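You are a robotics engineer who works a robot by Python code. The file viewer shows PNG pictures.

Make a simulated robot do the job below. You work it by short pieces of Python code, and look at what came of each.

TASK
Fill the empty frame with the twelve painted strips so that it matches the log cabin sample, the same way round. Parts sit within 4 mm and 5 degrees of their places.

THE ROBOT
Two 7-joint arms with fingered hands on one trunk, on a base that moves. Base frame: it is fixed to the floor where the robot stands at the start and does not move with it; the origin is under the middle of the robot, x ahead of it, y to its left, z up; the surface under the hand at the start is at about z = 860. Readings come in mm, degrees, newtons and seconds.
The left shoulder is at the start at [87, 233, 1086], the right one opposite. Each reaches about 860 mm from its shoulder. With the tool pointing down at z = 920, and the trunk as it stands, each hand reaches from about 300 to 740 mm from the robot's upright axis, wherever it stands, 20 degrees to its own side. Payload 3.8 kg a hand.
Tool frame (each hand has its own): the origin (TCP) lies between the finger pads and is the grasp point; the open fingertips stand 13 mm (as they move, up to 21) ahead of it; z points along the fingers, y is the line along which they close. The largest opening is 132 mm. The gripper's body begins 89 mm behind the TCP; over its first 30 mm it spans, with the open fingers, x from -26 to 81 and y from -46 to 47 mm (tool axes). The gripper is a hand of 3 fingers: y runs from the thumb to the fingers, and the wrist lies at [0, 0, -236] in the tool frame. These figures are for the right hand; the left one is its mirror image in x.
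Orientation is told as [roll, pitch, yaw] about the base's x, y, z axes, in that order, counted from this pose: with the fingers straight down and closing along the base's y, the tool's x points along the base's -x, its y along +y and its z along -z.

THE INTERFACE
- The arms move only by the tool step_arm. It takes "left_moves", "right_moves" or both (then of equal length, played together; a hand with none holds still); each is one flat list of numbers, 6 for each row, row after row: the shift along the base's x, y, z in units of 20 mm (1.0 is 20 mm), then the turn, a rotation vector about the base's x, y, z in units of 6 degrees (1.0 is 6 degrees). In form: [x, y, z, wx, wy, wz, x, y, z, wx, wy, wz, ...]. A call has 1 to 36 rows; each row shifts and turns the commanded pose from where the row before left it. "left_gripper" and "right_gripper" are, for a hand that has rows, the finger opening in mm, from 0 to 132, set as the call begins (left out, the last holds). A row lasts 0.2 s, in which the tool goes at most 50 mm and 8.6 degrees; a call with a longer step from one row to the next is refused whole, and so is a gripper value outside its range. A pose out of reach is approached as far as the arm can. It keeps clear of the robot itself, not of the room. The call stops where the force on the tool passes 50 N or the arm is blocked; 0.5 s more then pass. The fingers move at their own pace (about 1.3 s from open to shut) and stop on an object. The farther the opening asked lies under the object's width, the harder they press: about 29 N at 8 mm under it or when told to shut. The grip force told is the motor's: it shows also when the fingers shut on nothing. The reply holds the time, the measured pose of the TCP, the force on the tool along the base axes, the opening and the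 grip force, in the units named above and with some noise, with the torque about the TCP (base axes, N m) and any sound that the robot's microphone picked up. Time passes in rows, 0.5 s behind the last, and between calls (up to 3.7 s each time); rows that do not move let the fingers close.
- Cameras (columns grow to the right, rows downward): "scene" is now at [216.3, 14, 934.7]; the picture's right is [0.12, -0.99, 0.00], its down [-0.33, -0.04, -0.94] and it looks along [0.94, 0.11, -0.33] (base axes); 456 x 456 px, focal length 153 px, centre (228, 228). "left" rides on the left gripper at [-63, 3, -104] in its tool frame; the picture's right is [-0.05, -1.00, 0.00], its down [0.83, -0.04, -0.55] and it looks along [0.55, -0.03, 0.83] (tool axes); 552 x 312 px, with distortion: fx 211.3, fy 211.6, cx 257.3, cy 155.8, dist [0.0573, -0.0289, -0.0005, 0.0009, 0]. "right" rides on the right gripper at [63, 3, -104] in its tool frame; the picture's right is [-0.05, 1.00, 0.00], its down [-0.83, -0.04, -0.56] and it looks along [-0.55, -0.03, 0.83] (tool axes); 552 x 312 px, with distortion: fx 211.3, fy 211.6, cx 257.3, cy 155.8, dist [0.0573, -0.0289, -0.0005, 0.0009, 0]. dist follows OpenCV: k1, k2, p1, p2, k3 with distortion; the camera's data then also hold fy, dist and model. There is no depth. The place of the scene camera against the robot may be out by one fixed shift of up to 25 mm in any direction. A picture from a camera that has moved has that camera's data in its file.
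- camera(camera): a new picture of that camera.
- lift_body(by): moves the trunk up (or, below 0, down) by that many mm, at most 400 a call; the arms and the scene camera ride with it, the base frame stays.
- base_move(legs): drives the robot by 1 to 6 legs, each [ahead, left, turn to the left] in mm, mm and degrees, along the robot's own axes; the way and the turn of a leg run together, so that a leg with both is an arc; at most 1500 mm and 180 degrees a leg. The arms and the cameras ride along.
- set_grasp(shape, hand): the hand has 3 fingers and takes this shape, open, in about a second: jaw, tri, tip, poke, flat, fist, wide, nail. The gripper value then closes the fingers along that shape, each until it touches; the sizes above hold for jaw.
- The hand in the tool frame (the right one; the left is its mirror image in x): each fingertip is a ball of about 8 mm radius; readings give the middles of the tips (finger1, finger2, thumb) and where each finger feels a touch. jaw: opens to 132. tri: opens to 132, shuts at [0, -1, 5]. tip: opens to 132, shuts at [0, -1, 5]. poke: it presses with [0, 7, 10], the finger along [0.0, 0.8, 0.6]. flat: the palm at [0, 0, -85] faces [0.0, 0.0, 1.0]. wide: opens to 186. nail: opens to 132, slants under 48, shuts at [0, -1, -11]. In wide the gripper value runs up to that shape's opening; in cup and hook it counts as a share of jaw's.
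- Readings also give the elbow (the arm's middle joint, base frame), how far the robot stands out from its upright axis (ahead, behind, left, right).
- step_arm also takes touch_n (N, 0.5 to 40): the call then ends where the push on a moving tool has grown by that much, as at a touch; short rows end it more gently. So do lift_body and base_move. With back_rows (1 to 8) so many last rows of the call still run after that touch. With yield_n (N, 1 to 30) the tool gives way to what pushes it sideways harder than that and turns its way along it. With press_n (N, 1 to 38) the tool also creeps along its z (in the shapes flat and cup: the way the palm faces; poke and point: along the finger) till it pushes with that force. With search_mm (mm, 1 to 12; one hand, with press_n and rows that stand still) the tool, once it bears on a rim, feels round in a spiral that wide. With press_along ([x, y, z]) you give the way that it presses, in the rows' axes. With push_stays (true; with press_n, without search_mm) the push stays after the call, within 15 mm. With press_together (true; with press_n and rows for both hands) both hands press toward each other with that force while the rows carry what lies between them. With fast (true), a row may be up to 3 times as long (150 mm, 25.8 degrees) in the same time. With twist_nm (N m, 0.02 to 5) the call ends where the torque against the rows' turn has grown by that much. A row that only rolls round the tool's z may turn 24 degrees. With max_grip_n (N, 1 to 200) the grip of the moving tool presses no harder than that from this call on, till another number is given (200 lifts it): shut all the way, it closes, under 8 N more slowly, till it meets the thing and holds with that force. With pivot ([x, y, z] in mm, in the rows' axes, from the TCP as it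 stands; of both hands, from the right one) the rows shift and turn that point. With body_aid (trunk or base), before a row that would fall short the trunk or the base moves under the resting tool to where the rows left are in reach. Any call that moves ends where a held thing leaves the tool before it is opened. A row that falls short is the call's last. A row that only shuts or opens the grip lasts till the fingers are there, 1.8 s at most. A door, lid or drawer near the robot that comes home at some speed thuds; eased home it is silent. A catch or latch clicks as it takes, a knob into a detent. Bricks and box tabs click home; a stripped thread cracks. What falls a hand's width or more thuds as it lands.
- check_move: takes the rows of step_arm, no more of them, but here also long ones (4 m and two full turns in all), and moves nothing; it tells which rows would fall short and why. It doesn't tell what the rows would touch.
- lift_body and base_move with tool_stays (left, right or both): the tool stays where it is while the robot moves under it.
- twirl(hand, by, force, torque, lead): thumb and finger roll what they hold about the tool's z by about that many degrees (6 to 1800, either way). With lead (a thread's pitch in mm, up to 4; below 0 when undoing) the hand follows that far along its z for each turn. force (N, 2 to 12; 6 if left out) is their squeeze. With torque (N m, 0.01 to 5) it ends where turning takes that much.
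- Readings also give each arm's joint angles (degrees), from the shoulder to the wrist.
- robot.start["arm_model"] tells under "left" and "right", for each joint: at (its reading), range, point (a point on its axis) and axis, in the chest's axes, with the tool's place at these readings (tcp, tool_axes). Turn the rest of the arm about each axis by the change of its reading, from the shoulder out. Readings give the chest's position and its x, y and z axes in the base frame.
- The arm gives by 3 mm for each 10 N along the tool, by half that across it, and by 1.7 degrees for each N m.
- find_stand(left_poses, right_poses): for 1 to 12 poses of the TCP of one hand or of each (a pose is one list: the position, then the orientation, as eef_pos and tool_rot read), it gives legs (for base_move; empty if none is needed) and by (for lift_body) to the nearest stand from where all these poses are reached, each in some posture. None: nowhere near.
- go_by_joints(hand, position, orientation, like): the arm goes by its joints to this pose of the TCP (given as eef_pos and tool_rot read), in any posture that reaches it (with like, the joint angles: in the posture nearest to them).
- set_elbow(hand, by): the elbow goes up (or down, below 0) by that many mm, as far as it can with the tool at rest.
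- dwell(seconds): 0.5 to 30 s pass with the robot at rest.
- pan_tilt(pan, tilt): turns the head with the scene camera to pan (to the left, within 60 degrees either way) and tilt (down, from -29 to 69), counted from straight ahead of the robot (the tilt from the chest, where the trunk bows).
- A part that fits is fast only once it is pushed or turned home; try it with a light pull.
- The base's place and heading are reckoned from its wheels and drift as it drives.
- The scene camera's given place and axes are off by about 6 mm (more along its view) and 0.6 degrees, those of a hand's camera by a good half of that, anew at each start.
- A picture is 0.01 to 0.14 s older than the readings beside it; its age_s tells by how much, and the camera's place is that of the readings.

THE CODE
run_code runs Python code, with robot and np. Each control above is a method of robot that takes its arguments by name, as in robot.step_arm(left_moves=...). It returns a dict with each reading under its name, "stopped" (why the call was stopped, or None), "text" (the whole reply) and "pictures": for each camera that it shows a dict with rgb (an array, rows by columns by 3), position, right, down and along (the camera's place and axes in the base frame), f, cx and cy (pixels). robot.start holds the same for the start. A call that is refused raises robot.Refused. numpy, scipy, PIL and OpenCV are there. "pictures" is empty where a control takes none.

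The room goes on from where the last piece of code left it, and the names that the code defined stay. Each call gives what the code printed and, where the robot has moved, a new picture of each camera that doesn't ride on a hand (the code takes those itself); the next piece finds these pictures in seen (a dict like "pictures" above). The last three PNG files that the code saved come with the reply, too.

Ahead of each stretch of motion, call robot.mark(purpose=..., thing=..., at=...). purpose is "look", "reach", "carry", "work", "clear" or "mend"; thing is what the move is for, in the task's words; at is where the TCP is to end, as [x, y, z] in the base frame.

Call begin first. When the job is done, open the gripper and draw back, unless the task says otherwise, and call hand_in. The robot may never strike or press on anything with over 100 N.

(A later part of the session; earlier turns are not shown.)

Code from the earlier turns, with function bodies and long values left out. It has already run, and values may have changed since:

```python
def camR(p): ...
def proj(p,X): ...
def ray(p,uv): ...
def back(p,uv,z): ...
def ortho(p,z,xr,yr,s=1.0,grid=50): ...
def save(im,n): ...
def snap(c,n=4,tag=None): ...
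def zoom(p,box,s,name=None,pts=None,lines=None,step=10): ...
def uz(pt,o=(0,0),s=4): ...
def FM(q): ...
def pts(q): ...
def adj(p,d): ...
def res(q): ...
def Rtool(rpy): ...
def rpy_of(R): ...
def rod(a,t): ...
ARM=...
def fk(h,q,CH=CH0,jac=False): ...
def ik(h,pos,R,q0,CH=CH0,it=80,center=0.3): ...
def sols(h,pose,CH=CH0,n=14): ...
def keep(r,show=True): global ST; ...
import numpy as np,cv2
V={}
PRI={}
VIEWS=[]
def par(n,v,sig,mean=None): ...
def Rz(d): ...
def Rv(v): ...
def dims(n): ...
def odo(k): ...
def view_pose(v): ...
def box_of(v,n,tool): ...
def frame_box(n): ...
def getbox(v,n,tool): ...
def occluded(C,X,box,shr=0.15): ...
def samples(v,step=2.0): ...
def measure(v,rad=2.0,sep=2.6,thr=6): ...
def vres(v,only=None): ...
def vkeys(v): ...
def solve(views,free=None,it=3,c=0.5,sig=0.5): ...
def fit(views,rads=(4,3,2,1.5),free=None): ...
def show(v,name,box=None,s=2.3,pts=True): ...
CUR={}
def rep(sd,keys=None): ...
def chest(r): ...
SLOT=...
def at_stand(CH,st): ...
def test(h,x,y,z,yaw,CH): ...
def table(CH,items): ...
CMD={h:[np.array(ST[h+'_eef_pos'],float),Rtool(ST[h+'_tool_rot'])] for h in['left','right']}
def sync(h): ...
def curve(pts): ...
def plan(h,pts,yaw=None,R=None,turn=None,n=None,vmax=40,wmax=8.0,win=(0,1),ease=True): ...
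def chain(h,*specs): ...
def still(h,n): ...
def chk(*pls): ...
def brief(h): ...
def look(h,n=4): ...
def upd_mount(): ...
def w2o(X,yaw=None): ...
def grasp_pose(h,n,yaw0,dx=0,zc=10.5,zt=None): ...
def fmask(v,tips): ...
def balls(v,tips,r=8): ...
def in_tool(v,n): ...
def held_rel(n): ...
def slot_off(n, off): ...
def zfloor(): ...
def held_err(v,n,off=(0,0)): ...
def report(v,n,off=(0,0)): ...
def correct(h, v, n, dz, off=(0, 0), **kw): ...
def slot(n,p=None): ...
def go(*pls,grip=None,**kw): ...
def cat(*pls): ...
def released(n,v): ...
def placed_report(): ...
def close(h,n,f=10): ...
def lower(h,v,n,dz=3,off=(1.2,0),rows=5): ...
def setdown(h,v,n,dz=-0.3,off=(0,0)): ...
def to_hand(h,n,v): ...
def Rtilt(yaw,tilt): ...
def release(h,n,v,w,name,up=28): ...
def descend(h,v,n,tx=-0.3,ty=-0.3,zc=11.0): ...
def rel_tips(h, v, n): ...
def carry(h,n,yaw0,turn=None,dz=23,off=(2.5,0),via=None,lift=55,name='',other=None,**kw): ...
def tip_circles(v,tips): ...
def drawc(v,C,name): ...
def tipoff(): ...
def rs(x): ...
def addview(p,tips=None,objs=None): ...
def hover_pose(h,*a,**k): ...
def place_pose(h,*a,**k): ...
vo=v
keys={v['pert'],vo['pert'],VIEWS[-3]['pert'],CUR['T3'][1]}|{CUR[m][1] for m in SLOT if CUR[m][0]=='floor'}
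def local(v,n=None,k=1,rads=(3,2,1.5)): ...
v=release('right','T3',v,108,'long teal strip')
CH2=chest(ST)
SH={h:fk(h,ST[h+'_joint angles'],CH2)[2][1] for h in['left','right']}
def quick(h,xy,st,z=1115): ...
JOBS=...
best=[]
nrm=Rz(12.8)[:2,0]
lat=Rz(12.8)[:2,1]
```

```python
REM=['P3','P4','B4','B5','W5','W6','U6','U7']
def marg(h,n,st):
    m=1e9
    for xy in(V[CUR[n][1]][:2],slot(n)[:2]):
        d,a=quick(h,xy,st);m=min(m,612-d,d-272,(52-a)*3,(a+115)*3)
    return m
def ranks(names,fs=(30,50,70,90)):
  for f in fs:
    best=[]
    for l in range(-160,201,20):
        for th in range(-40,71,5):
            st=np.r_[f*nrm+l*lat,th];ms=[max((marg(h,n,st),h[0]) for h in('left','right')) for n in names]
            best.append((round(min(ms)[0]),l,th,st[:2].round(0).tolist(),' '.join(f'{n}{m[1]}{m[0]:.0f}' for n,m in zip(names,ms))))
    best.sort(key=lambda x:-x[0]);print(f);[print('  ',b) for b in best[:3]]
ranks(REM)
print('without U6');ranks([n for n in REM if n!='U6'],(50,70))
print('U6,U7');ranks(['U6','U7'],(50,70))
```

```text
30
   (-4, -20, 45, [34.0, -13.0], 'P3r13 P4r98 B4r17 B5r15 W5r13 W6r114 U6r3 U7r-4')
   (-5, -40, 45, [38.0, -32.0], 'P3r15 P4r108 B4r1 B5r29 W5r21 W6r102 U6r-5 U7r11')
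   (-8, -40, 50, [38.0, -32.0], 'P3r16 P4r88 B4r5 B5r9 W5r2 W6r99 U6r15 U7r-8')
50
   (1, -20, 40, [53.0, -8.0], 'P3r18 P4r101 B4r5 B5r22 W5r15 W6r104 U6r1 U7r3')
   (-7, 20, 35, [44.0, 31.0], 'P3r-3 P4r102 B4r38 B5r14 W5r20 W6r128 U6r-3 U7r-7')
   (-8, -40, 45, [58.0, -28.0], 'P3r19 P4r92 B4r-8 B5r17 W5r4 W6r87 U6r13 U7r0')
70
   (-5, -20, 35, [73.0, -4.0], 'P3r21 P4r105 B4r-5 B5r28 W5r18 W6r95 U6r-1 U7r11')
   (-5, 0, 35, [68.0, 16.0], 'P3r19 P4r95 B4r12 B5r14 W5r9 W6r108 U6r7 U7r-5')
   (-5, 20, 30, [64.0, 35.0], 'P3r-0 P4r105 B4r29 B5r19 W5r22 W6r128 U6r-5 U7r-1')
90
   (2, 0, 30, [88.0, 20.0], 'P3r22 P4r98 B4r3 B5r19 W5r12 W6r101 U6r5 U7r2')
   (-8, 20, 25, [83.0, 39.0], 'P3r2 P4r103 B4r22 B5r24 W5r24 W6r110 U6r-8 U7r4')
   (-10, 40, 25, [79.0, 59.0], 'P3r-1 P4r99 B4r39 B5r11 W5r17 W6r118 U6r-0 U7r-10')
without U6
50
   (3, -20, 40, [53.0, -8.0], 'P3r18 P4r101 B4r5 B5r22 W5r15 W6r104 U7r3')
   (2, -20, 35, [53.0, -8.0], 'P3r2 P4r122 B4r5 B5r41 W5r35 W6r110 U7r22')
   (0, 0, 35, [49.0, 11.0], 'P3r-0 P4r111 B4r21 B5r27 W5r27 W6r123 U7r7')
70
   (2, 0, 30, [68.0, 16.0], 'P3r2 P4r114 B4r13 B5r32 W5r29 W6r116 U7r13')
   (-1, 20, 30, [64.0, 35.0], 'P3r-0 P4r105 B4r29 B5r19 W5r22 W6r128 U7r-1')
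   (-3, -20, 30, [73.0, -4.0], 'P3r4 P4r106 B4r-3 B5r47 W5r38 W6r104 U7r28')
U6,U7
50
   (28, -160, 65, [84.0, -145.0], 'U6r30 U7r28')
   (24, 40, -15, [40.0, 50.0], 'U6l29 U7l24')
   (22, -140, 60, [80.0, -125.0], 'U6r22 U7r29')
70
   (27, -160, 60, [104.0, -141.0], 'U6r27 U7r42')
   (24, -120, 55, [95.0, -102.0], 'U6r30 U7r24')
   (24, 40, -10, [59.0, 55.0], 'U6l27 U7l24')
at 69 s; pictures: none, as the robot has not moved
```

```python
def oracle(h,X,yaw,st):
    Y=Rz(-st[2])@(np.array(X,float)-[st[0],st[1],0])
    r=robot.find_stand(**{h+'_poses':[Y.round(1).tolist()+[0,0,float((yaw-st[2]+180)%360-180)]]});return 'ok' if (not r['legs'] and not r['by']) else 'NO'
PL=[('right','P3',102,103),('right','P4',83,193),('right','B4',99,103),('right','B5',5,103),('right','B5',185,283),('right','W5',195,193),('right','W6',104,283),('right','W6',284,283),('right','U6',281,373),('right','U6',101,13),('right','U7',195,103),('left','U7',15,103)]
for st in([53,-8,40],[50,5,42]):
    print(st);CHs=at_stand(CH2,st)
    for h,n,y0,y1 in PL:
        g=V[CUR[n][1]];s_=slot(n);o_=[]
        for (x,y),z,yw in((g[:2],877,y0),(s_[:2],890,y1)):
            q,e,m,el=test(h,x,y,z,yw,CHs);q2,e2,m2,_=test(h,x,y,z+45,yw,CHs)
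            o_.append(f'{oracle(h,[x,y,z],yw,st)}/{oracle(h,[x,y,z+45],yw,st)} e{e:.0f}/{e2:.0f} m{m:.0f}/{m2:.0f} {q.round(0).astype(int).tolist()}')
        print(' ',h[0],n,y0,y1,' | '.join(o_))
```

```text
[53, -8, 40]
  r P3 102 103 NO/NO e0/0 m42/38 [80, 71, -92, 46, -68, 73, 17] | ok/ok e0/0 m10/9 [93, 74, -97, 134, -97, 67, 106]
  r P4 83 193 ok/ok e0/0 m44/43 [80, 98, -96, 100, -80, 61, 62] | ok/ok e0/0 m26/25 [94, 67, -95, 118, -90, 68, 7]
  r B4 99 103 ok/ok e0/511 m4/0 [32, 142, -100, 140, -87, 16, 30] | ok/ok e0/0 m29/28 [98, 53, -96, 115, -90, 68, 108]
  r B5 5 103 NO/ok e0/0 m25/25 [87, 77, -96, 83, -78, 66, 147] | ok/ok e0/0 m8/7 [98, 59, -97, 136, -98, 68, 124]
  r B5 185 283 NO/ok e0/0 m47/43 [85, 77, -93, 83, -79, 68, -33] | ok/ok e0/0 m8/7 [96, 59, -95, 136, -98, 69, -56]
  r W5 195 193 NO/NO e0/0 m46/42 [88, 67, -93, 79, -79, 69, -37] | ok/ok e0/0 m7/6 [91, 80, -97, 137, -98, 67, 13]
  r W6 104 283 ok/ok e0/0 m18/12 [65, 129, -103, 118, -77, 45, 20] | ok/ok e0/0 m32/31 [88, 67, -87, 112, -91, 72, -90]
  r W6 284 283 ok/ok e0/0 m13/11 [71, 130, -107, 118, -79, 47, -159] | ok/ok e0/0 m32/31 [88, 67, -87, 112, -91, 72, -90]
  r U6 281 373 NO/NO e0/0 m32/34 [90, 36, -88, 34, -77, 78, -136] | ok/ok e0/0 m10/9 [95, 48, -90, 110, -90, 72, -162]
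  r U6 101 13 NO/NO e0/0 m32/35 [90, 36, -89, 34, -77, 78, 44] | ok/ok e0/0 m10/9 [95, 48, -90, 110, -90, 72, -162]
  r U7 195 103 NO/NO e0/0 m44/42 [100, 26, -94, 76, -81, 71, 4] | ok/ok e0/0 m5/3 [98, 55, -97, 139, -100, 69, 132]
  l U7 15 103 NO/NO e0/0 m44/41 [99, 31, -93, 81, -83, 71, -46] | ok/ok e0/0 m35/38 [108, 12, -91, 103, -87, 70, 84]
[50, 5, 42]
  r P3 102 103 NO/NO e0/0 m43/39 [79, 75, -93, 49, -67, 72, 17] | ok/ok e0/0 m7/5 [92, 80, -97, 137, -98, 67, 106]
  r P4 83 193 ok/ok e0/0 m43/41 [79, 102, -97, 101, -79, 60, 60] | ok/ok e0/0 m23/21 [93, 72, -95, 121, -91, 67, 7]
  r B4 99 103 ok/ok e0/518 m4/0 [28, 143, -103, 138, -74, 11, 15] | ok/ok e0/0 m25/24 [97, 58, -96, 119, -91, 68, 109]
  r B5 5 103 ok/ok e0/0 m26/26 [85, 81, -96, 86, -78, 66, 146] | ok/ok e0/0 m5/3 [96, 63, -98, 139, -99, 68, 125]
  r B5 185 283 ok/ok e0/0 m49/44 [84, 82, -94, 86, -78, 66, -34] | ok/ok e0/0 m5/3 [95, 64, -96, 139, -100, 69, -55]
  r W5 195 193 NO/ok e0/0 m47/42 [87, 72, -93, 82, -79, 68, -37] | ok/ok e0/0 m4/3 [90, 86, -97, 140, -99, 66, 12]
  r W6 104 283 ok/ok e0/0 m15/9 [62, 132, -104, 116, -73, 42, 15] | ok/ok e0/0 m28/27 [86, 72, -87, 116, -91, 72, -89]
  r W6 284 283 ok/ok e0/0 m8/7 [72, 133, -111, 116, -77, 46, -164] | ok/ok e0/0 m28/27 [86, 72, -87, 116, -91, 72, -89]
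  r U6 281 373 NO/NO e0/0 m38/35 [89, 44, -89, 44, -77, 77, -132] | ok/ok e0/0 m11/11 [96, 53, -92, 114, -91, 71, -161]
  r U6 101 13 NO/NO e0/0 m39/36 [90, 44, -92, 44, -75, 76, 48] | ok/ok e0/0 m11/11 [96, 53, -92, 114, -91, 71, -161]
  r U7 195 103 NO/ok e0/0 m45/43 [100, 31, -95, 83, -82, 70, 7] | ok/ok e0/203 m1/0 [97, 60, -98, 143, -102, 69, 133]
  l U7 15 103 NO/NO e0/0 m44/41 [100, 27, -93, 78, -82, 71, -47] | ok/NO e0/0 m31/34 [109, 8, -91, 100, -86, 70, 83]
at 69 s; pictures: scene
```

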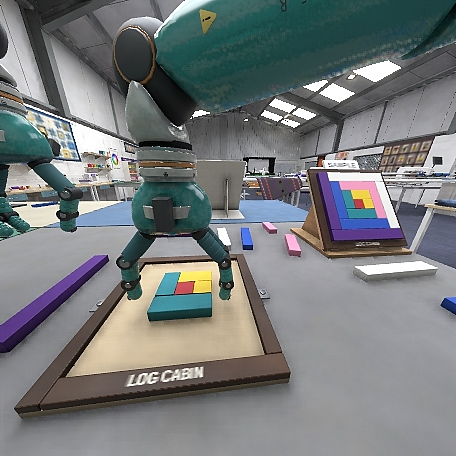

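```python
def why(h,X,yaw,st):
    Y=Rz(-st[2])@(np.array(X,float)-[st[0],st[1],0]);yw=yaw-st[2]
    r=robot.find_stand(**{h+'_poses':[Y.round(1).tolist()+[0,0,float((yw+180)%360-180)]]})
    p0,Ra=CMD[h];turn=(yw-rpy_of(Ra)[2]+180)%360-180
    mid=np.r_[(p0[:2]+Y[:2])/2,960]+[30,0,0]
    t=robot.check_move(**{h+'_moves':np.r_[(mid-p0)/20,0,0,turn/12,(Y-mid)/20,0,0,turn/12].tolist()})['text'].split('\n')[0]
    print(h,Y.round(0),round(yw),r['legs'],r['by'],'|',t[:260])
st=[53,-8,40]
for h,n,y0 in[('right','P3',102),('right','P3',282),('right','B5',185),('right','W5',195),('right','U6',281),('right','U6',101),('right','U7',195),('right','B4',99)]:
    g=V[CUR[n][1]];why(h,[g[0],g[1],877],y0,st)
```

```text
right [ 523. -559.  877.] 62 [[75.0, -75.0, 0.0]] 0.0 | every row is in reach
right [ 523. -559.  877.] 242 [[75.0, -75.0, 0.0]] 0.0 | every row is in reach
right [ 494. -417.  877.] 145 [] -100.0 | every row is in reach
right [ 529. -350.  877.] 155 [] -100.0 | every row is in reach
right [ 636. -257.  877.] 241 [[75.0, 0.0, 0.0]] -100.0 | every row is in reach
right [ 636. -257.  877.] 61 [[75.0, 0.0, 0.0]] -100.0 | every row is in reach
right [484.  14. 877.] 155 [] -100.0 | every row is in reach
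right [  45. -501.  877.] 59 [] 0.0 | right hand would fall short: row 1, 2 (row 1: joint 4, 6 at its end (1 is at the shoulder); short by 33.0 mm and 6.0 degrees; another posture of the arm reaches the last pose; with body_aid the robot looks for a place from which the rows are in reach)
at 69 s; pictures: scene
```

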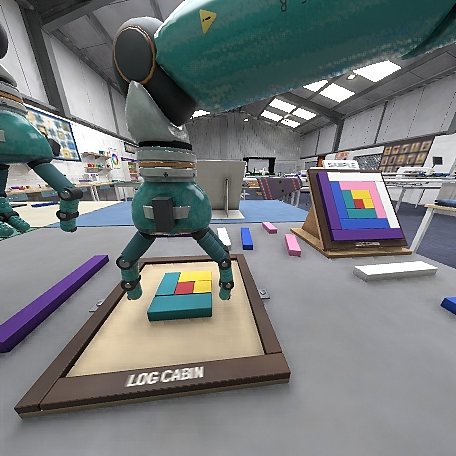

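```python
def ikm(h,x,y,z,yaw,CH,st):
    d,a=quick(h,[x,y],st);q0=np.array([92,50-a*0.9,-94,110,-85,68,0.]);q0[1]=min(q0[1],135)
    q0[6]=((-(yaw-st[2])+135+a*1.25 if h=='right' else (yaw-st[2])-45-a*1.25)+180)%360-180
    q,e,m,el=ik(h,np.array([x,y,z]),Rtool([0,0,yaw]),q0,CH,it=35)
    lo,hi=ARM[h]['rng'].T;mm=np.minimum(q-lo,hi-q)[:6];mm[3]=min((q[3]-20)/3,144-q[3])
    return (mm.min() if e<1 else -e),q
KEY=[('P3',0,102),('B4',0,99),('W6',0,104),('W5',1,193),('B5',1,283),('P3',1,103),('U6',0,281),('U7',1,103),('U7',0,195)]
out=[]
for f in(50,70,85):
    for l in(-10,20,50,80):
        for th in(25,30,35,40):
            st=np.r_[f*nrm+l*lat,th];CHs=at_stand(CH2,st)
            if quick('right',V['P3_t'][:2],st)[0]>612: continue
            ms=[]
            for n,pl_,yw in KEY:
                g=slot(n) if pl_ else V[CUR[n][1]];ms.append(round(ikm('right',g[0],g[1],925,yw,CHs,st)[0]))
            out.append((min(ms[:6]),f,l,th,st[:2].round(0).tolist(),ms))
out.sort(key=lambda x:-x[0]);print([k[:2] for k in KEY]);[print(o_) for o_ in out[:14]];
```

```text
[('P3', 0), ('B4', 0), ('W6', 0), ('W5', 1), ('B5', 1), ('P3', 1), ('U6', 0), ('U7', 1), ('U7', 0)]
(0, 70, -10, 30, [70.0, 6.0], [6, 0, 23, 10, 11, 13, -2, 7, 17])
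(-10, 85, 50, 30, [72.0, 68.0], [8, -10, 19, 2, 0, 4, 10, -30, 23])
(-12, 85, -10, 30, [85.0, 9.0], [10, -12, 20, 7, 9, 10, 4, 5, 18])
(-13, 85, 20, 30, [78.0, 38.0], [9, -13, 19, 4, 4, 7, 8, 0, 21])
(-17, 50, -10, 35, [51.0, 1.0], [6, -17, 18, 9, 10, 12, -2, 6, 18])
(-25, 70, 50, 35, [57.0, 64.0], [8, -25, 14, 1, -11, 3, 11, -45, 24])
(-25, 85, 80, 30, [65.0, 97.0], [7, -4, 19, 1, -25, 2, 12, -62, 26])
(-30, 50, 50, 40, [38.0, 60.0], [7, -30, 11, 1, -18, 3, 11, -54, 25])
(-31, 70, 20, 35, [64.0, 35.0], [9, -31, 14, 3, 3, 5, 9, -11, 22])
(-33, 70, -10, 35, [70.0, 6.0], [10, -33, 15, 5, 7, 9, 6, 3, 19])
(-33, 85, 50, 35, [72.0, 68.0], [11, -33, 12, -13, -28, 0, 13, -61, 25])
(-38, 70, 80, 35, [51.0, 94.0], [7, -15, 15, 0, -38, 1, 13, -76, 26])
(-39, 50, 20, 40, [44.0, 31.0], [9, -39, 11, 3, 1, 5, 9, -21, 23])
(-40, 85, 20, 35, [78.0, 38.0], [12, -40, 12, 0, 1, 3, 11, -25, 23])
at 69 s; pictures: none, as the robot has not moved
```

```python
def tri(obs):
    A=np.zeros((3,3));b=np.zeros(3);rs_=[]
    for w,uv in obs:
        q,_=view_pose(w);d=ray(q,uv)[0];d/=np.linalg.norm(d);M=np.eye(3)-np.outer(d,d);A+=M;b+=M@q['position'];rs_.append((M,q['position']))
    X=np.linalg.solve(A,b);return X.round(0),[round(np.linalg.norm(M@(X-p))) for M,p in rs_]
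Z=lambda x,y:((x+.5)/2.3-.5,(y+.5)/2.3-.5)
print('plate on left thigh',tri([(VIEWS[7],Z(1030,182)),(VIEWS[8],Z(1113,218)),(VIEWS[9],Z(1073,298))]),tri([(VIEWS[7],Z(1030,182)),(VIEWS[8],Z(1113,218)),(VIEWS[24],Z(555,455))]))
print('knee',tri([(VIEWS[7],Z(838,172)),(VIEWS[8],Z(872,197)),(VIEWS[9],Z(868,250))]))
print('belly lamp',tri([(VIEWS[6],Z(530,603)),(VIEWS[24],Z(621,638))]))
print('hip cover corner',tri([(VIEWS[6],Z(486,552)),(VIEWS[24],Z(557,568)),(VIEWS[4],Z(474,540))]))
zoom(VIEWS[7]['p'],(280,0,552,312),3.5,'a.png',step=20);zoom(VIEWS[9]['p'],(280,0,552,312),3.5,'b.png',step=20);zoom(VIEWS[24]['p'],(100,120,380,312),4,'c.png',step=20);
```

```text
plate on left thigh (array([-15.,  33., 627.]), [0, 0, 0]) (array([ 18.,   9., 669.]), [3, 4, 2])
knee (array([ 76.,  30., 464.]), [1, 2, 1])
belly lamp (array([124.,  65., 887.]), [0, 0])
hip cover corner (array([100., 100., 852.]), [2, 1, 2])
at 69 s; pictures: a.png, b.png, c.png
```

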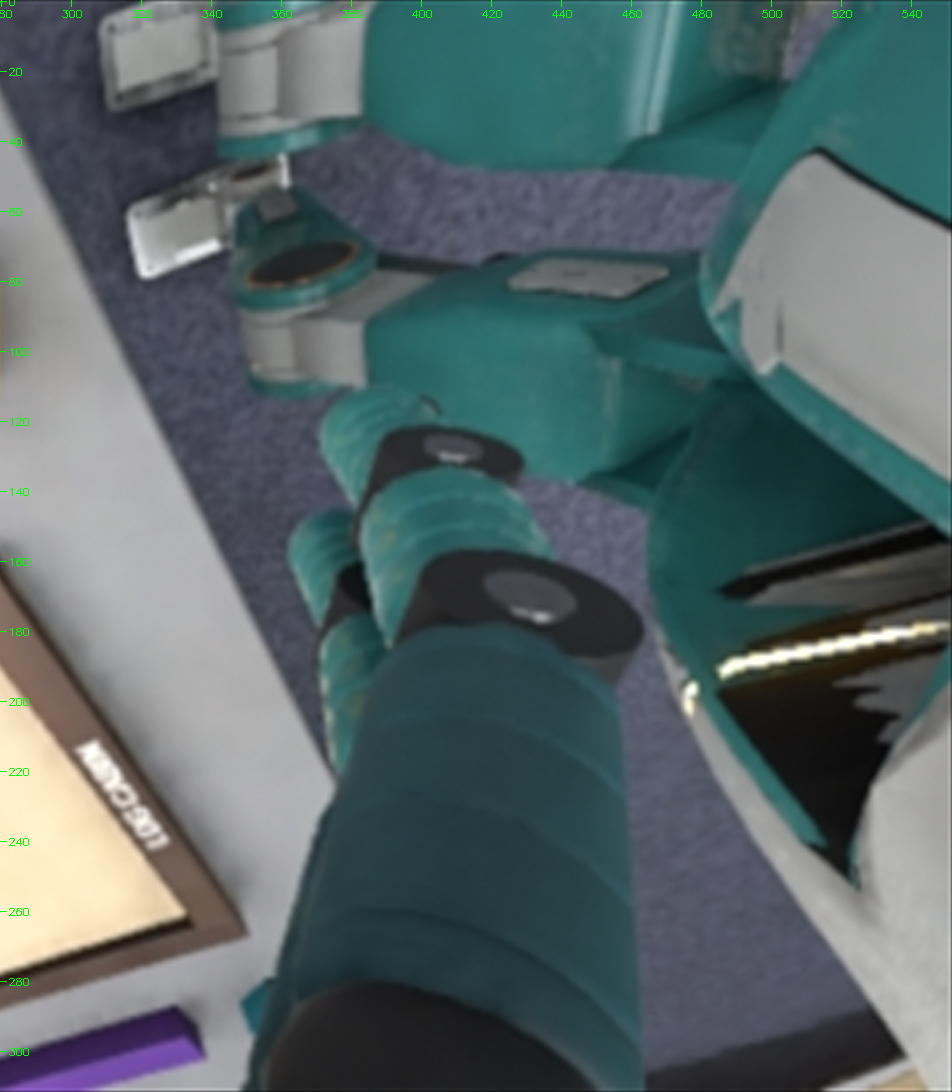

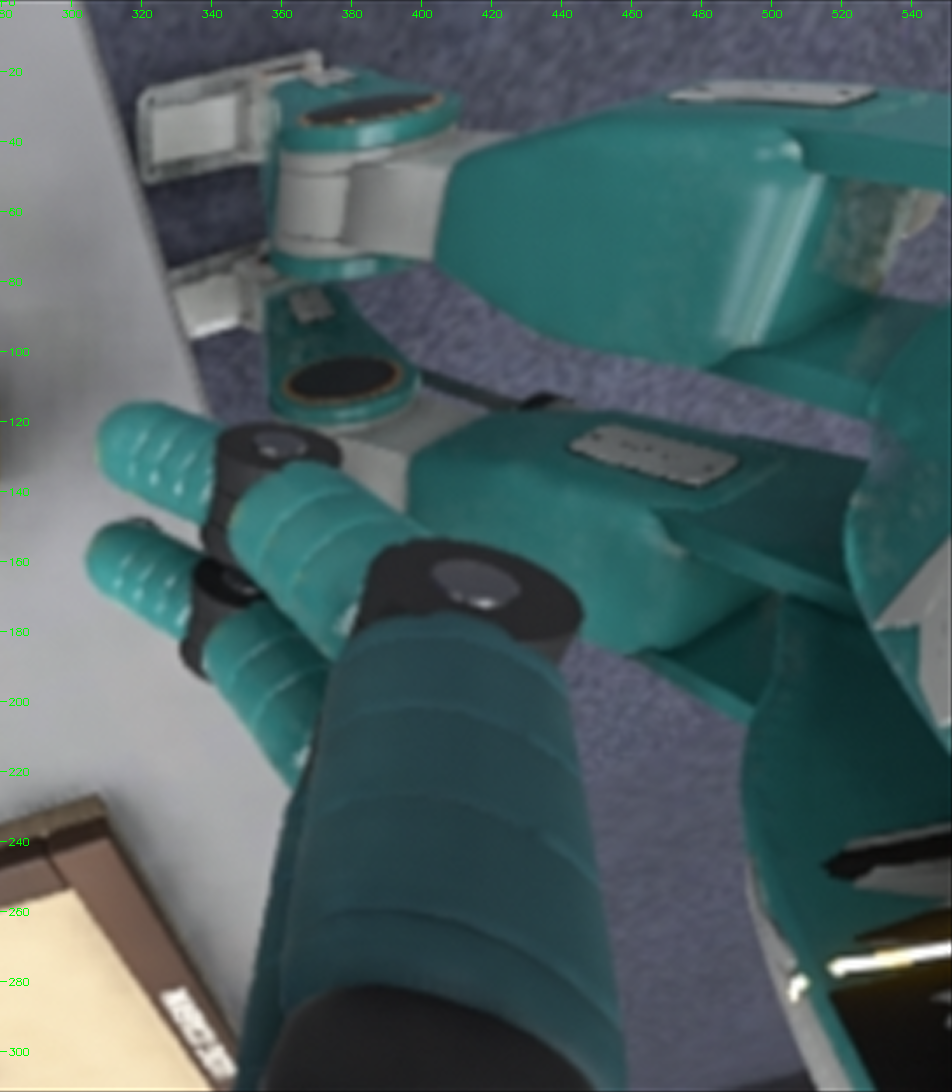

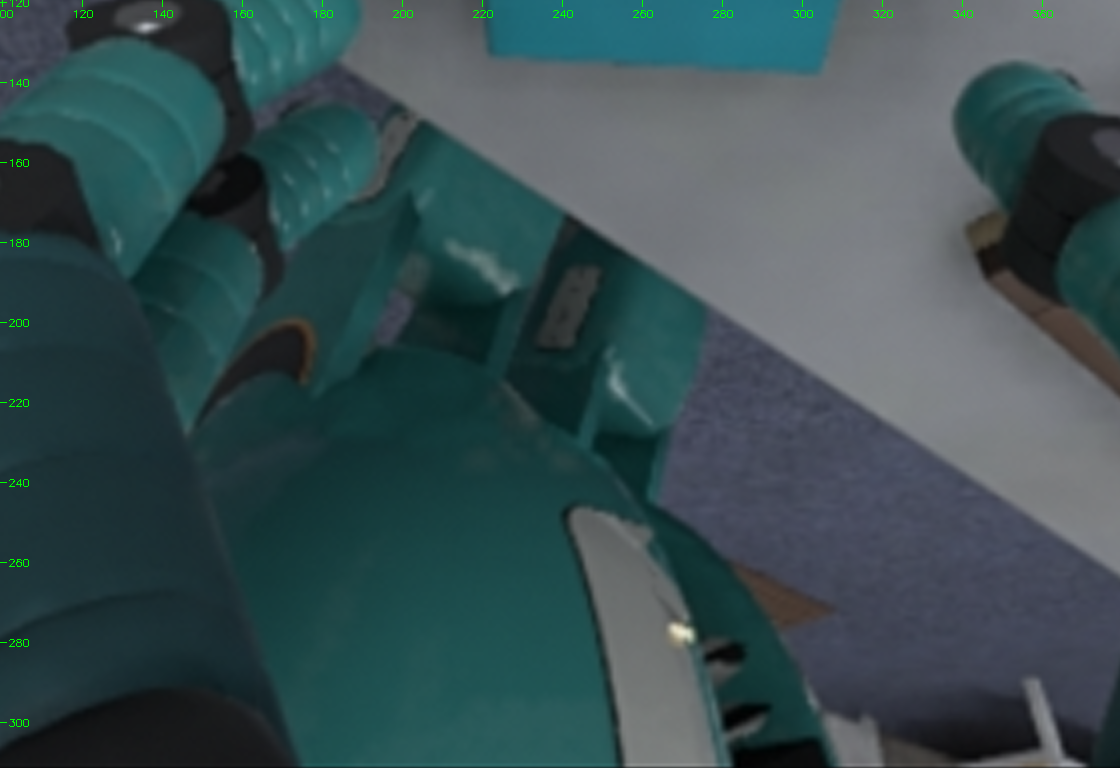

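```python
def approach(h,n,yaw0,w,name,turn=None,via=None,tilt=0,zc=11,up=30,other=None,**kw):
    X,R=hover_pose(h,n,yaw0,tilt=tilt,zc=zc,up=up);p0=CMD[h][0];d=X-p0;d[2]=0;d*=min(1,35/np.linalg.norm(d))
    pl=plan(h,[p0+d+[0,0,28]]+(via or [])+[X-d+[0,0,40],X],R=R,turn=turn,win=kw.pop('win',(.08,.92)),vmax=kw.pop('vmax',45),**kw)
    pls=[pl]+([other] if other else [])
    if not chk(*pls): return None
    robot.mark(purpose='reach',thing=name,at=(X-[0,0,up]).round(1).tolist())
    go(*pls,grip={h:w});v=look(h);local(v,n,rads=(5,3,2,1.5));rel_tips(h,v,n);return v
v=approach('right','B4',99,132,'shorter blue strip',turn=-94)
if v: show(v,'a.png')
```

```text
17 rows: every row is in reach
right t 72.6 stop None pos [411.5, -361.0, 904.5] rot [-0.2, -0.4, 99.1] cmd-err [ 1.9  2.4 -0.8] F [-0.1, 0.6, 0.5] w 131.0 gf 0.1 
   tips [[12.2, 74.1, 5.8], [-11.7, 74.4, 5.4], [-0.1, -75.5, 4.5]] q [85.1, 86.9, -89.8, 109.9, -85.0, 68.7, 30.6]
   * right joints allow a turn about the tool's z of: [140.0, -200.0]
mount obs [  65.13    3.3  -103.37    0.03    0.05    0.02]
tips rel. strip [[-73.1, -12.3, 38.5], [-73.4, 11.6, 39.0], [76.5, 0.0, 40.0]]
at 73 s; pictures: scene, a.png
```

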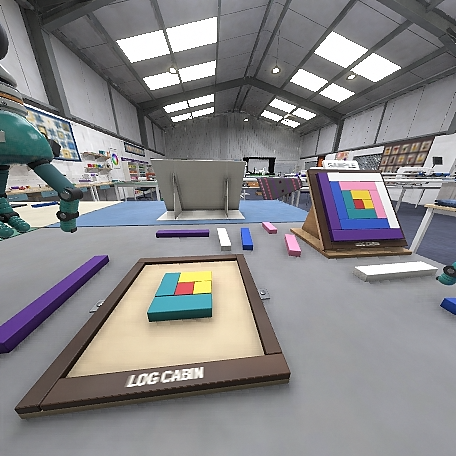

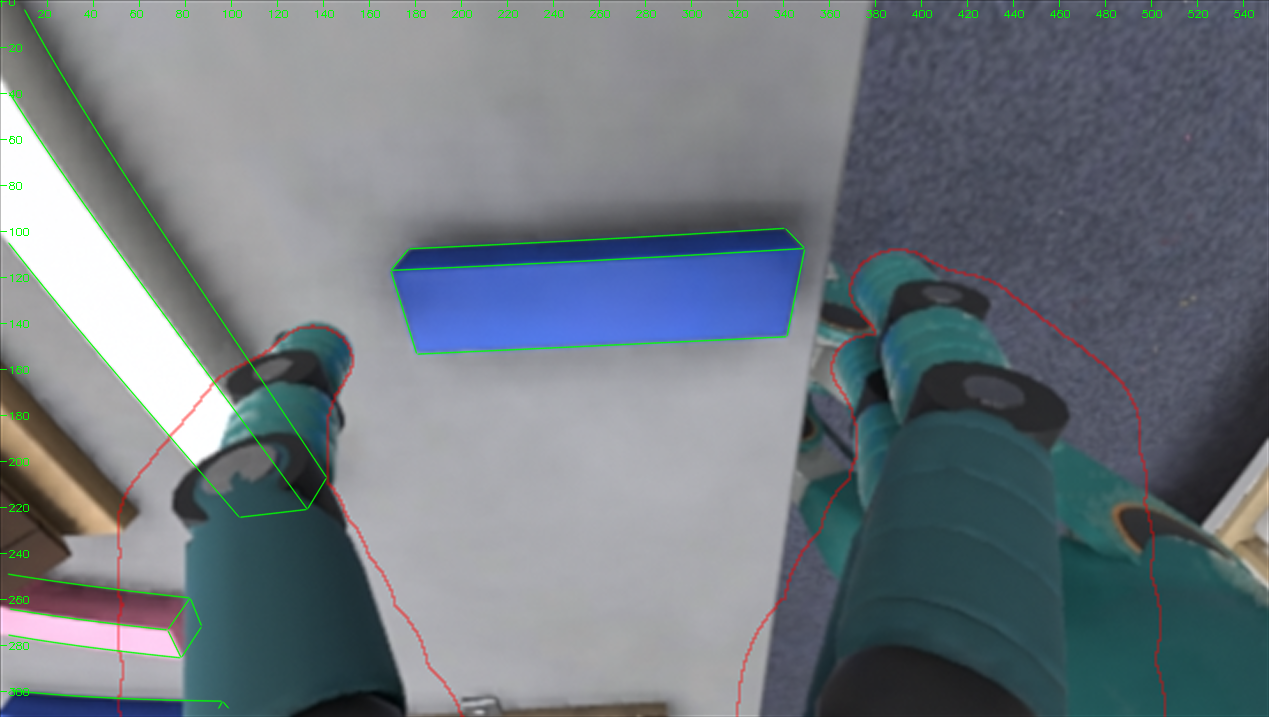

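```python
v,T=descend('right',v,'B4',tx=0.2,ty=-.3,zc=11.5)
show(v,'b.png',(100,60,420,260),4)
if ST['stopped'] is None and abs(T[:2,1].mean())<1.6:
    v=close('right','B4');rel_tips('right',v,'B4');show(v,'b.png',(100,60,420,260),4)
```

```text
descend [ -1.3   0.1 -28.2] -0.0
right t 74.2 stop None pos [409.8, -360.9, 876.5] rot [-0.2, -0.3, 99.2] cmd-err [ 1.6  2.5 -0.6] F [0.4, 0.9, -0.5] w 131.0 gf 0.0 
   tips [[12.2, 74.1, 5.8], [-11.7, 74.4, 5.4], [-0.1, -75.5, 4.5]] q [84.9, 85.5, -93.5, 109.7, -87.0, 64.6, 31.7]
   * right joints allow a turn about the tool's z of: [140.0, -200.0]
mount obs [  64.88    2.94 -102.95   -0.04    0.06    0.02]
tips rel. strip [[-74.4, -11.0, 10.5], [-74.7, 12.9, 11.0], [75.2, 1.5, 12.0]]
right t 75.6 stop None pos [409.8, -361.2, 876.8] rot [-0.3, -0.4, 99.2] cmd-err [ 1.6  2.2 -0.3] F [0.2, -0.1, 0.6] w 117.8 gf 9.7 
   tips [[11.9, 65.9, 7.0], [-11.7, 66.4, 6.2], [0.2, -65.5, 4.8]] q [84.9, 85.6, -93.5, 109.7, -87.1, 64.5, 31.7]
   * right_touch: [[11.1, 59.9, 6.3], [-11.8, 60.6, 3.9], [0.7, -60.6, 2.1]]
   * right joints allow a turn about the tool's z of: [140.0, -200.0]
mount obs [  64.13    2.47 -103.36    0.08   -0.05    0.11]
gripped [1.32 0.71 7.98] -0.02
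tips rel. strip [[-65.2, -10.6, 9.2], [-65.7, 13.0, 10.1], [66.2, 1.1, 11.9]]
at 76 s; pictures: scene, b.png
```

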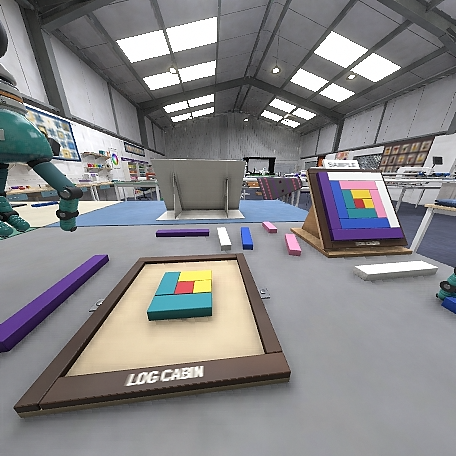

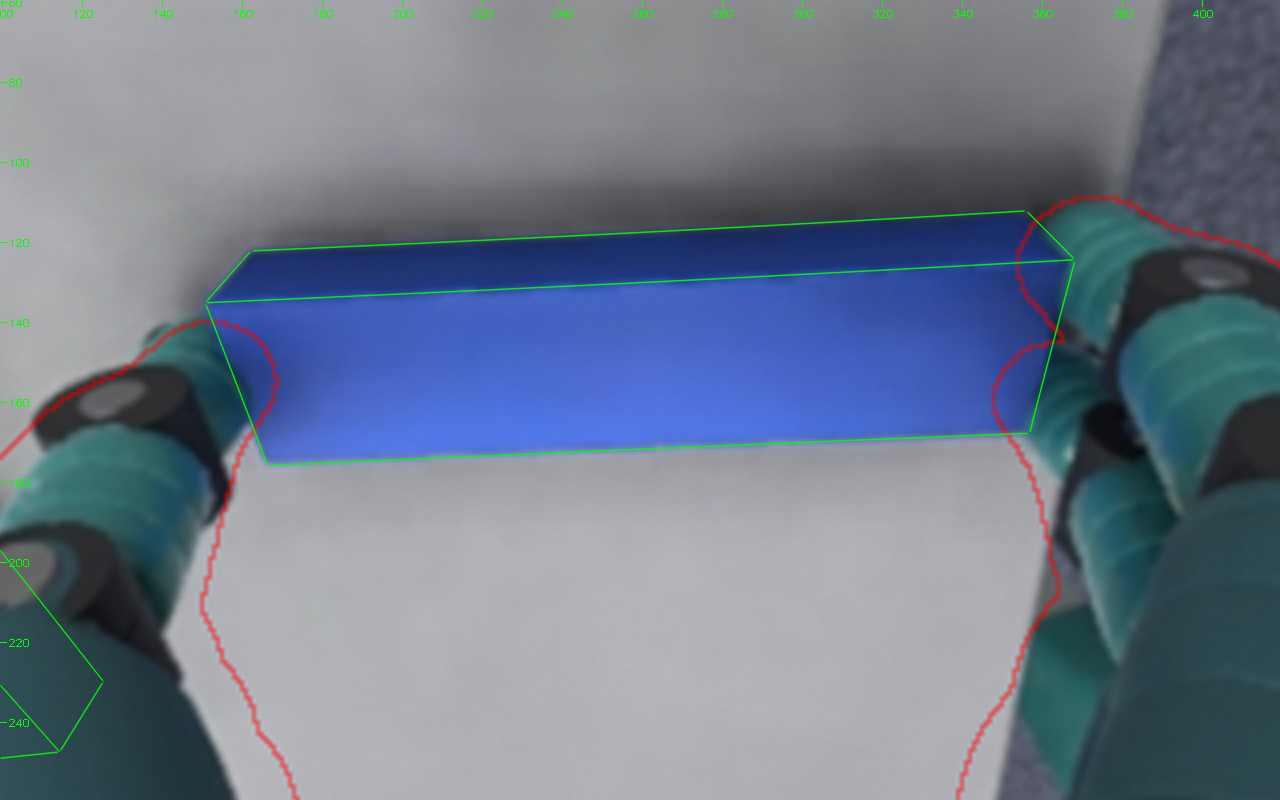

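```python
v=carry('right','B4',103,name='shorter blue strip',off=(4,0),vmax=45,via=[[415,-120,935]])
if v:
    show(v,'a.png')
    v=lower('right',v,'B4',3,(3,0));show(v,'b.png',(100,30,420,220),4)
```

```text
to [424.6 158.5 907.6] [  0.    0.  102.7]
18 rows: every row is in reach
right t 79.6 stop None pos [427.8, 160.4, 907.2] rot [-0.2, -0.2, 102.7] cmd-err [ 3.2  1.9 -0.4] F [-0.6, -0.9, -0.7] w 117.1 gf 10.5 
   tips [[11.9, 65.9, 7.0], [-11.7, 66.4, 6.2], [0.2, -65.5, 4.8]] q [104.5, 5.2, -86.0, 62.8, -82.4, 78.2, 64.9]
   * right_touch: [[12.3, 59.1, 5.6], [-12.4, 60.1, 4.9], [0.4, -59.6, 2.5]]
   * right joints allow a turn about the tool's z of: [110.0, -230.0]
mount obs [  65.33    4.71 -103.05   -0.02   -0.05    0.05]
B4 err (a,b,z) [ 3.03  3.91 21.85] yaw -0.07 tilt [-0.01  0.07] in hand [ 1.32  0.54  8.21 -0.05 -0.1  -0.02]
right t 80.9 stop None pos [422.8, 158.5, 887.6] rot [-0.2, -0.2, 102.7] cmd-err [ 1.   1.6 -1.1] F [-0.5, -0.5, 0.1] w 117.1 gf 9.7 
   tips [[11.9, 65.9, 7.0], [-11.7, 66.4, 6.2], [0.2, -65.5, 4.8]] q [102.9, 4.8, -87.3, 63.4, -83.6, 76.6, 65.6]
   * right_touch: [[11.9, 60.0, 7.0], [-11.9, 60.3, 5.0], [0.2, -59.5, 2.1]]
   * right joints allow a turn about the tool's z of: [110.0, -230.0]
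mount obs [  64.36    3.56 -103.84    0.04   -0.06    0.03]
B4 err (a,b,z) [-1.    3.47  2.54] yaw 0.01 tilt [-0.02  0.  ] in hand [ 1.39  0.51  8.22 -0.08 -0.04 -0.08]
at 81 s; pictures: scene, a.png, b.png
```

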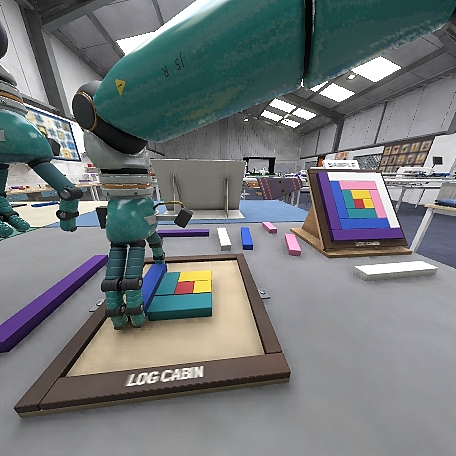

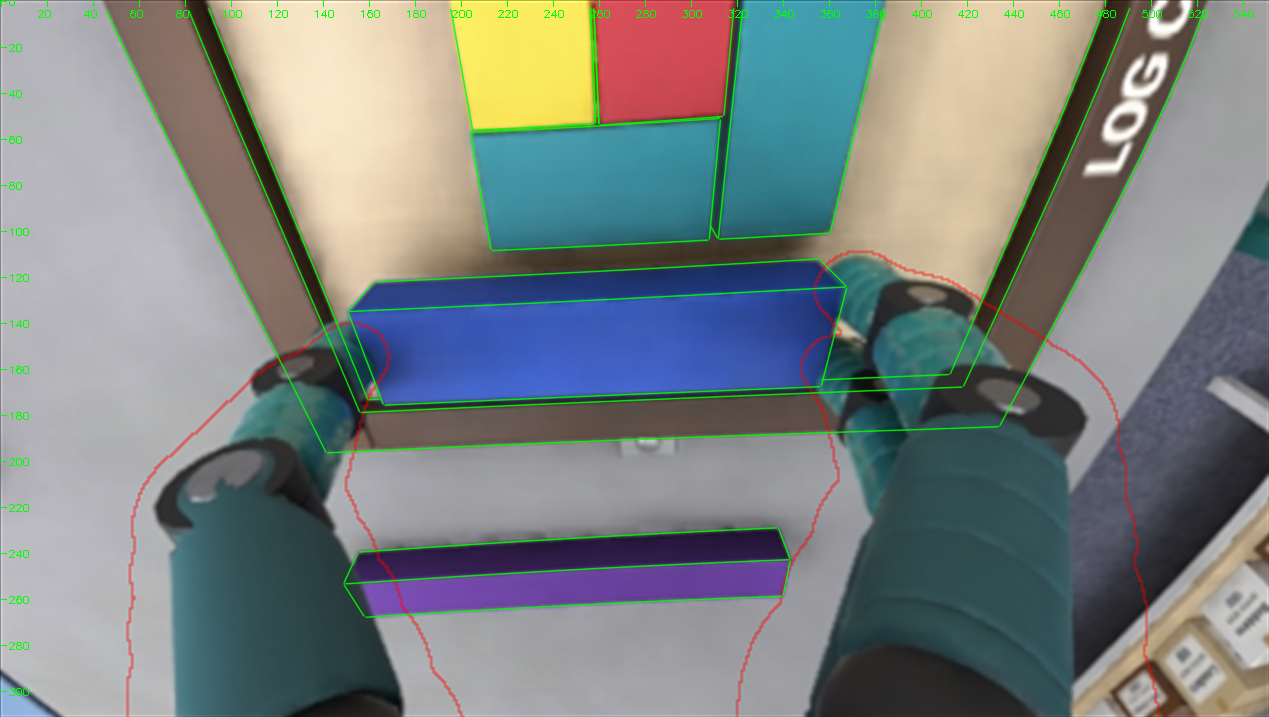

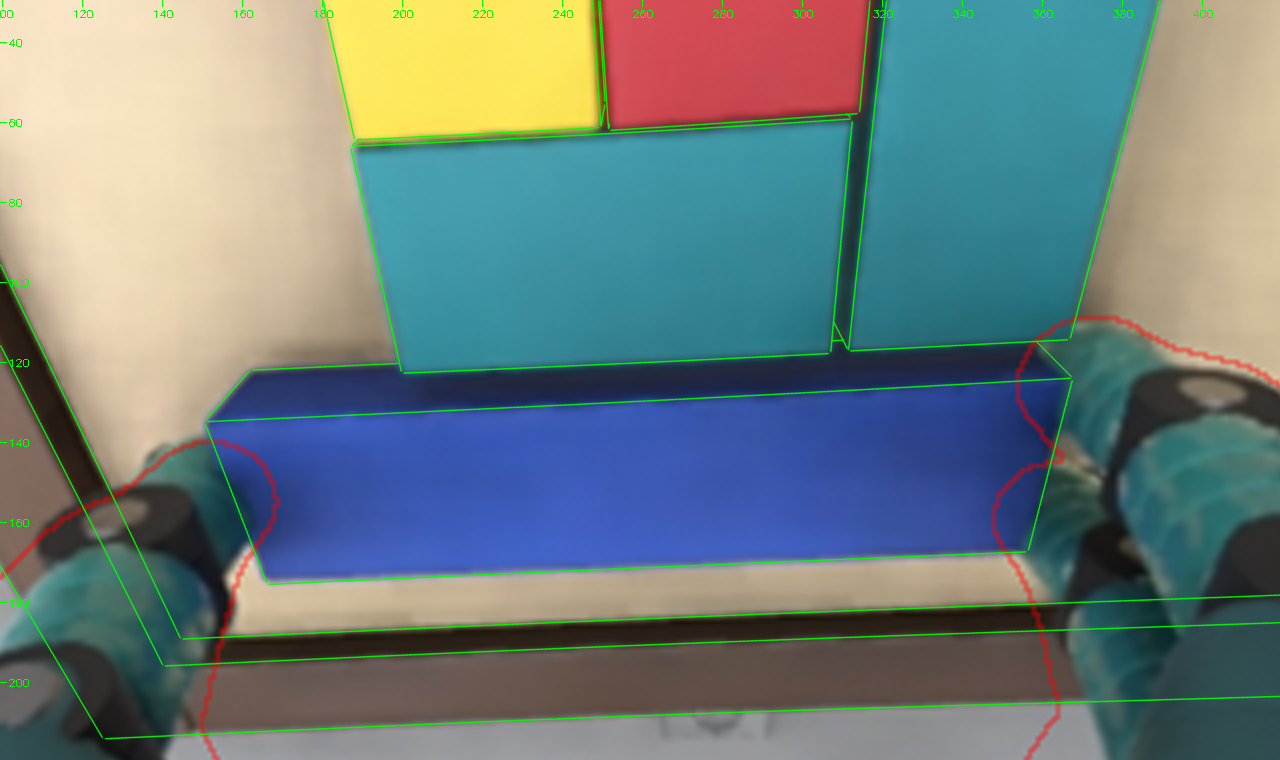

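```python
v=setdown('right',v,'B4',off=(-0.7,0));placed_report()
show(v,'b.png',(100,30,420,220),4);
```

```text
right t 81.9 stop None pos [425.0, 155.7, 885.2] rot [-0.2, -0.2, 102.6] cmd-err [ 1.3  2.6 -0.7] F [-0.1, 0.1, 0.8] w 116.0 gf 9.9 
   tips [[12.1, 65.4, 6.3], [-12.3, 65.2, 6.4], [0.2, -66.9, 3.6]] q [102.5, 5.3, -87.5, 63.7, -83.7, 76.3, 65.4]
   * right_touch: [[12.4, 59.4, 5.9], [-12.1, 58.4, 5.7], [-0.1, -59.2, 1.9]]
   * right joints allow a turn about the tool's z of: [110.0, -230.0]
mount obs [  64.36    3.96 -102.24   -0.03    0.02   -0.02]
B4 err (a,b,z) [ 0.71 -0.45  0.38] yaw 0.02 tilt [0.05 0.1 ] in hand [ 1.22 -0.04  7.87 -0.01 -0.11 -0.11]
Y1 [-0.1   0.39] 0.11 | Y2 [-0.06 -0.32] -0.24 | T2 [ 0.84 -0.35] -0.37 | T3 [-0.99 -0.28] -0.46 |
at 82 s; pictures: scene, b.png
```

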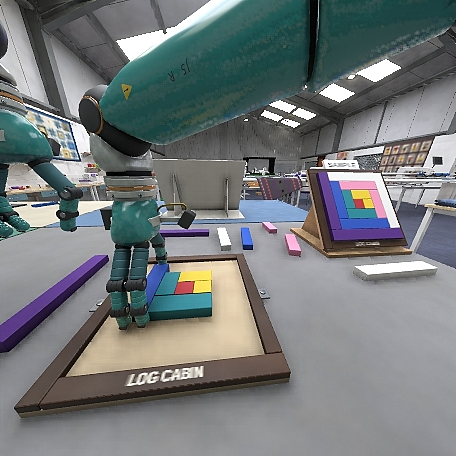

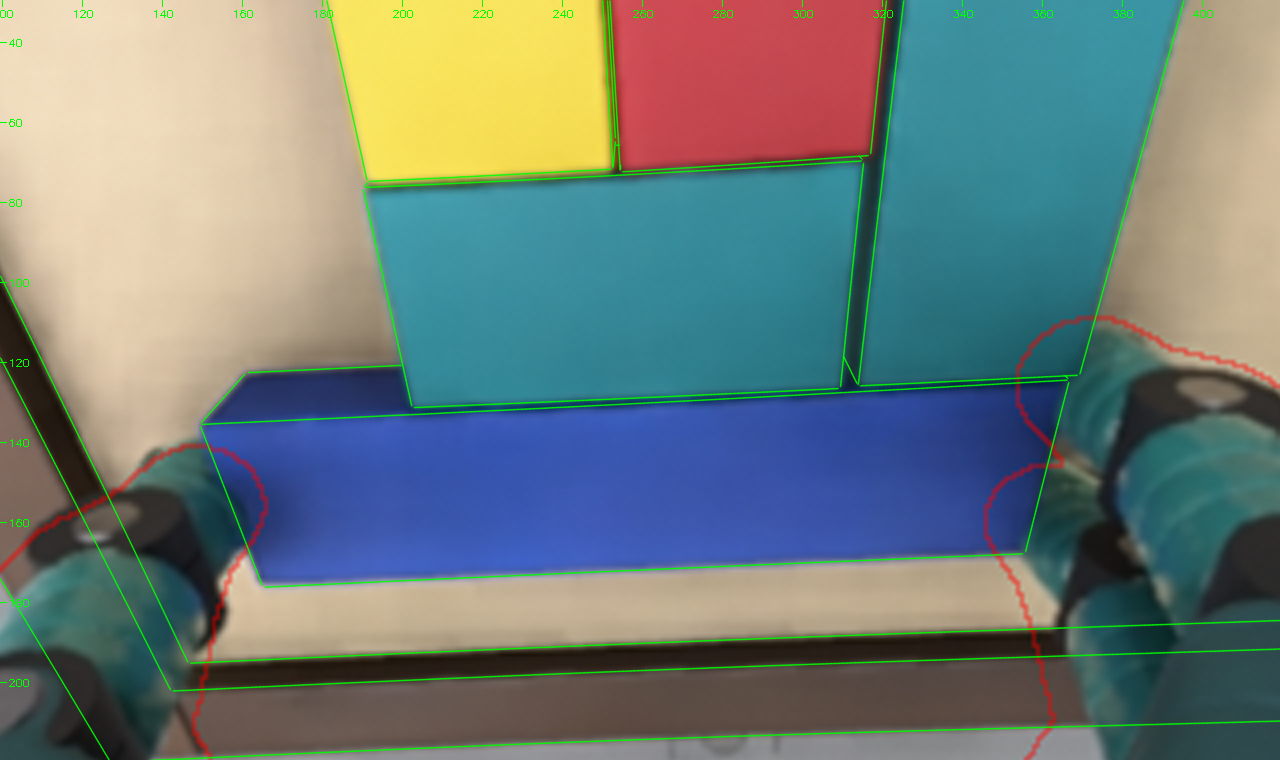

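```python
v=release('right','B4',v,132,'shorter blue strip');show(v,'a.png',(100,10,420,220),4)
for st in([55,3,37],[54,-15,37],[60,0,36],[62,8,35]):
    CHs=at_stand(CH2,st);ms=[]
    for n,pl_,yw in KEY:
        g=slot(n) if pl_ else V[CUR[n][1]];m,q=ikm('right',g[0],g[1],925,yw,CHs,st);ms.append((n,pl_,round(m),round(q[3])))
    print(st,[m for m in ms if m[0]!='B4'])
```

```text
right t 84.2 stop None pos [426.8, 154.5, 914.5] rot [-0.3, -0.3, 102.6] cmd-err [3.1 1.4 0.6] F [0.2, 0.2, 0.3] w 131.7 gf 0.1 
   tips [[12.1, 73.6, 5.6], [-11.9, 73.8, 6.3], [0.1, -74.5, 4.0]] q [104.9, 6.7, -85.8, 64.8, -82.2, 78.5, 65.6]
   * right joints allow a turn about the tool's z of: [110.0, -230.0]
mount obs [  64.44    4.46 -102.06    0.12    0.07    0.11]
Y1 [-0.1   0.39] 0.11 | Y2 [-0.08 -0.32] -0.25 | T2 [ 0.82 -0.35] -0.39 | T3 [-0.98 -0.28] -0.47 | B4 [ 0.7  -0.23] -0.04 | 
[55, 3, 37] [('P3', 0, 8, 45), ('W6', 0, 15, 117), ('W5', 1, 7, 137), ('B5', 1, 7, 137), ('P3', 1, 10, 134), ('U6', 0, 5, 34), ('U7', 1, 4, 140), ('U7', 0, 19, 78)]
[54, -15, 37] [('P3', 0, 8, 43), ('W6', 0, 16, 119), ('W5', 1, 9, 135), ('B5', 1, 11, 133), ('P3', 1, 12, 132), ('U6', 0, -1, 17), ('U7', 1, 7, 137), ('U7', 0, 17, 72)]
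[60, 0, 36] [('P3', 0, 9, 46), ('W6', 0, 16, 118), ('W5', 1, 7, 137), ('B5', 1, 8, 136), ('P3', 1, 10, 134), ('U6', 0, 4, 32), ('U7', 1, 4, 140), ('U7', 0, 19, 77)]
[62, 8, 35] [('P3', 0, 9, 46), ('W6', 0, 16, 118), ('W5', 1, 7, 137), ('B5', 1, 8, 136), ('P3', 1, 9, 135), ('U6', 0, 5, 34), ('U7', 1, 4, 140), ('U7', 0, 19, 78)]
at 84 s; pictures: scene, a.png
```

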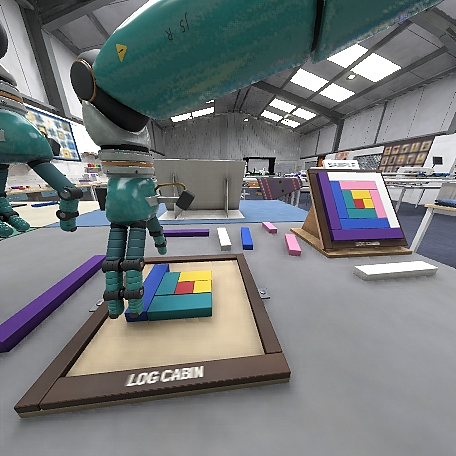

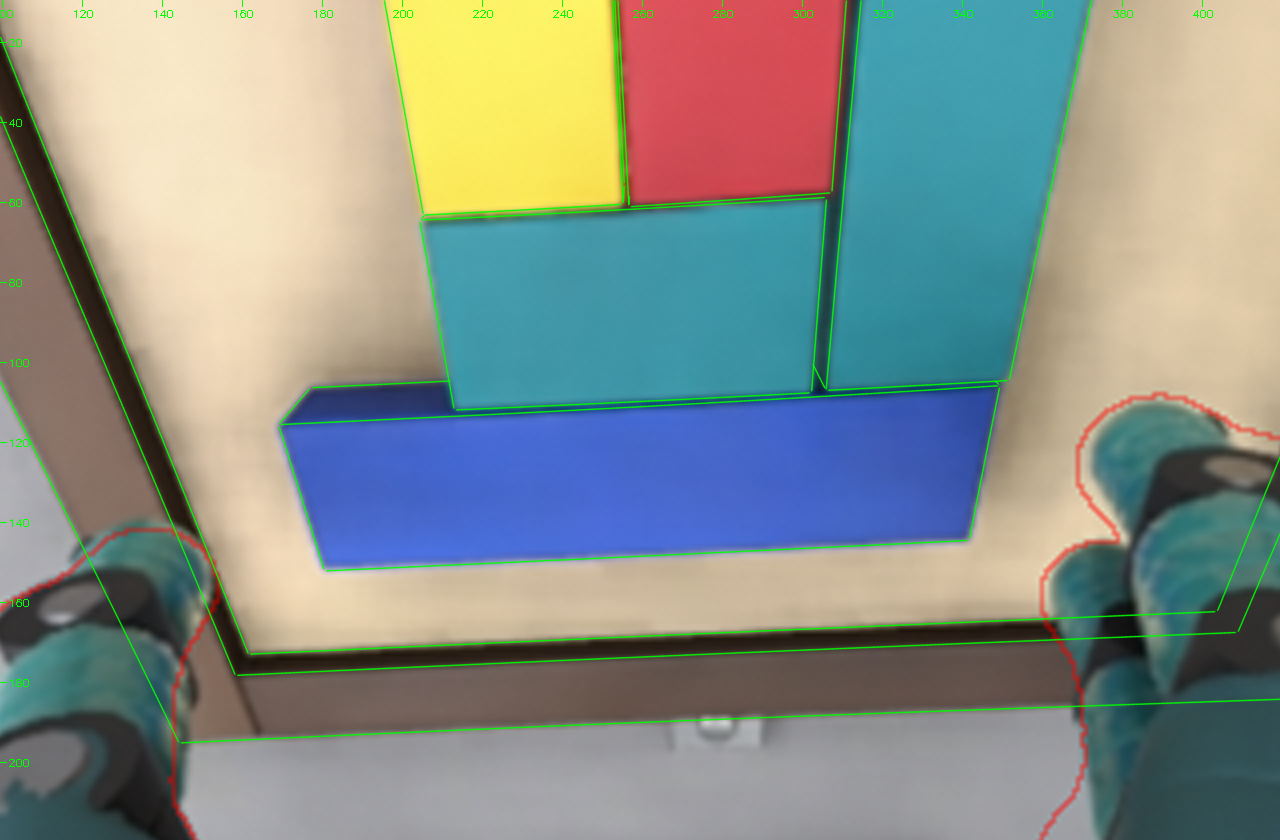

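```python
zoom(VIEWS[3]['p'],(280,150,420,260),8,'a.png',step=10);zoom(VIEWS[5]['p'],(195,150,335,305),7,'b.png',step=10);zoom(VIEWS[0]['p'],(290,105,440,215),8,'c.png',step=10);
```

```text
at 84 s; pictures: a.png, b.png, c.png
```

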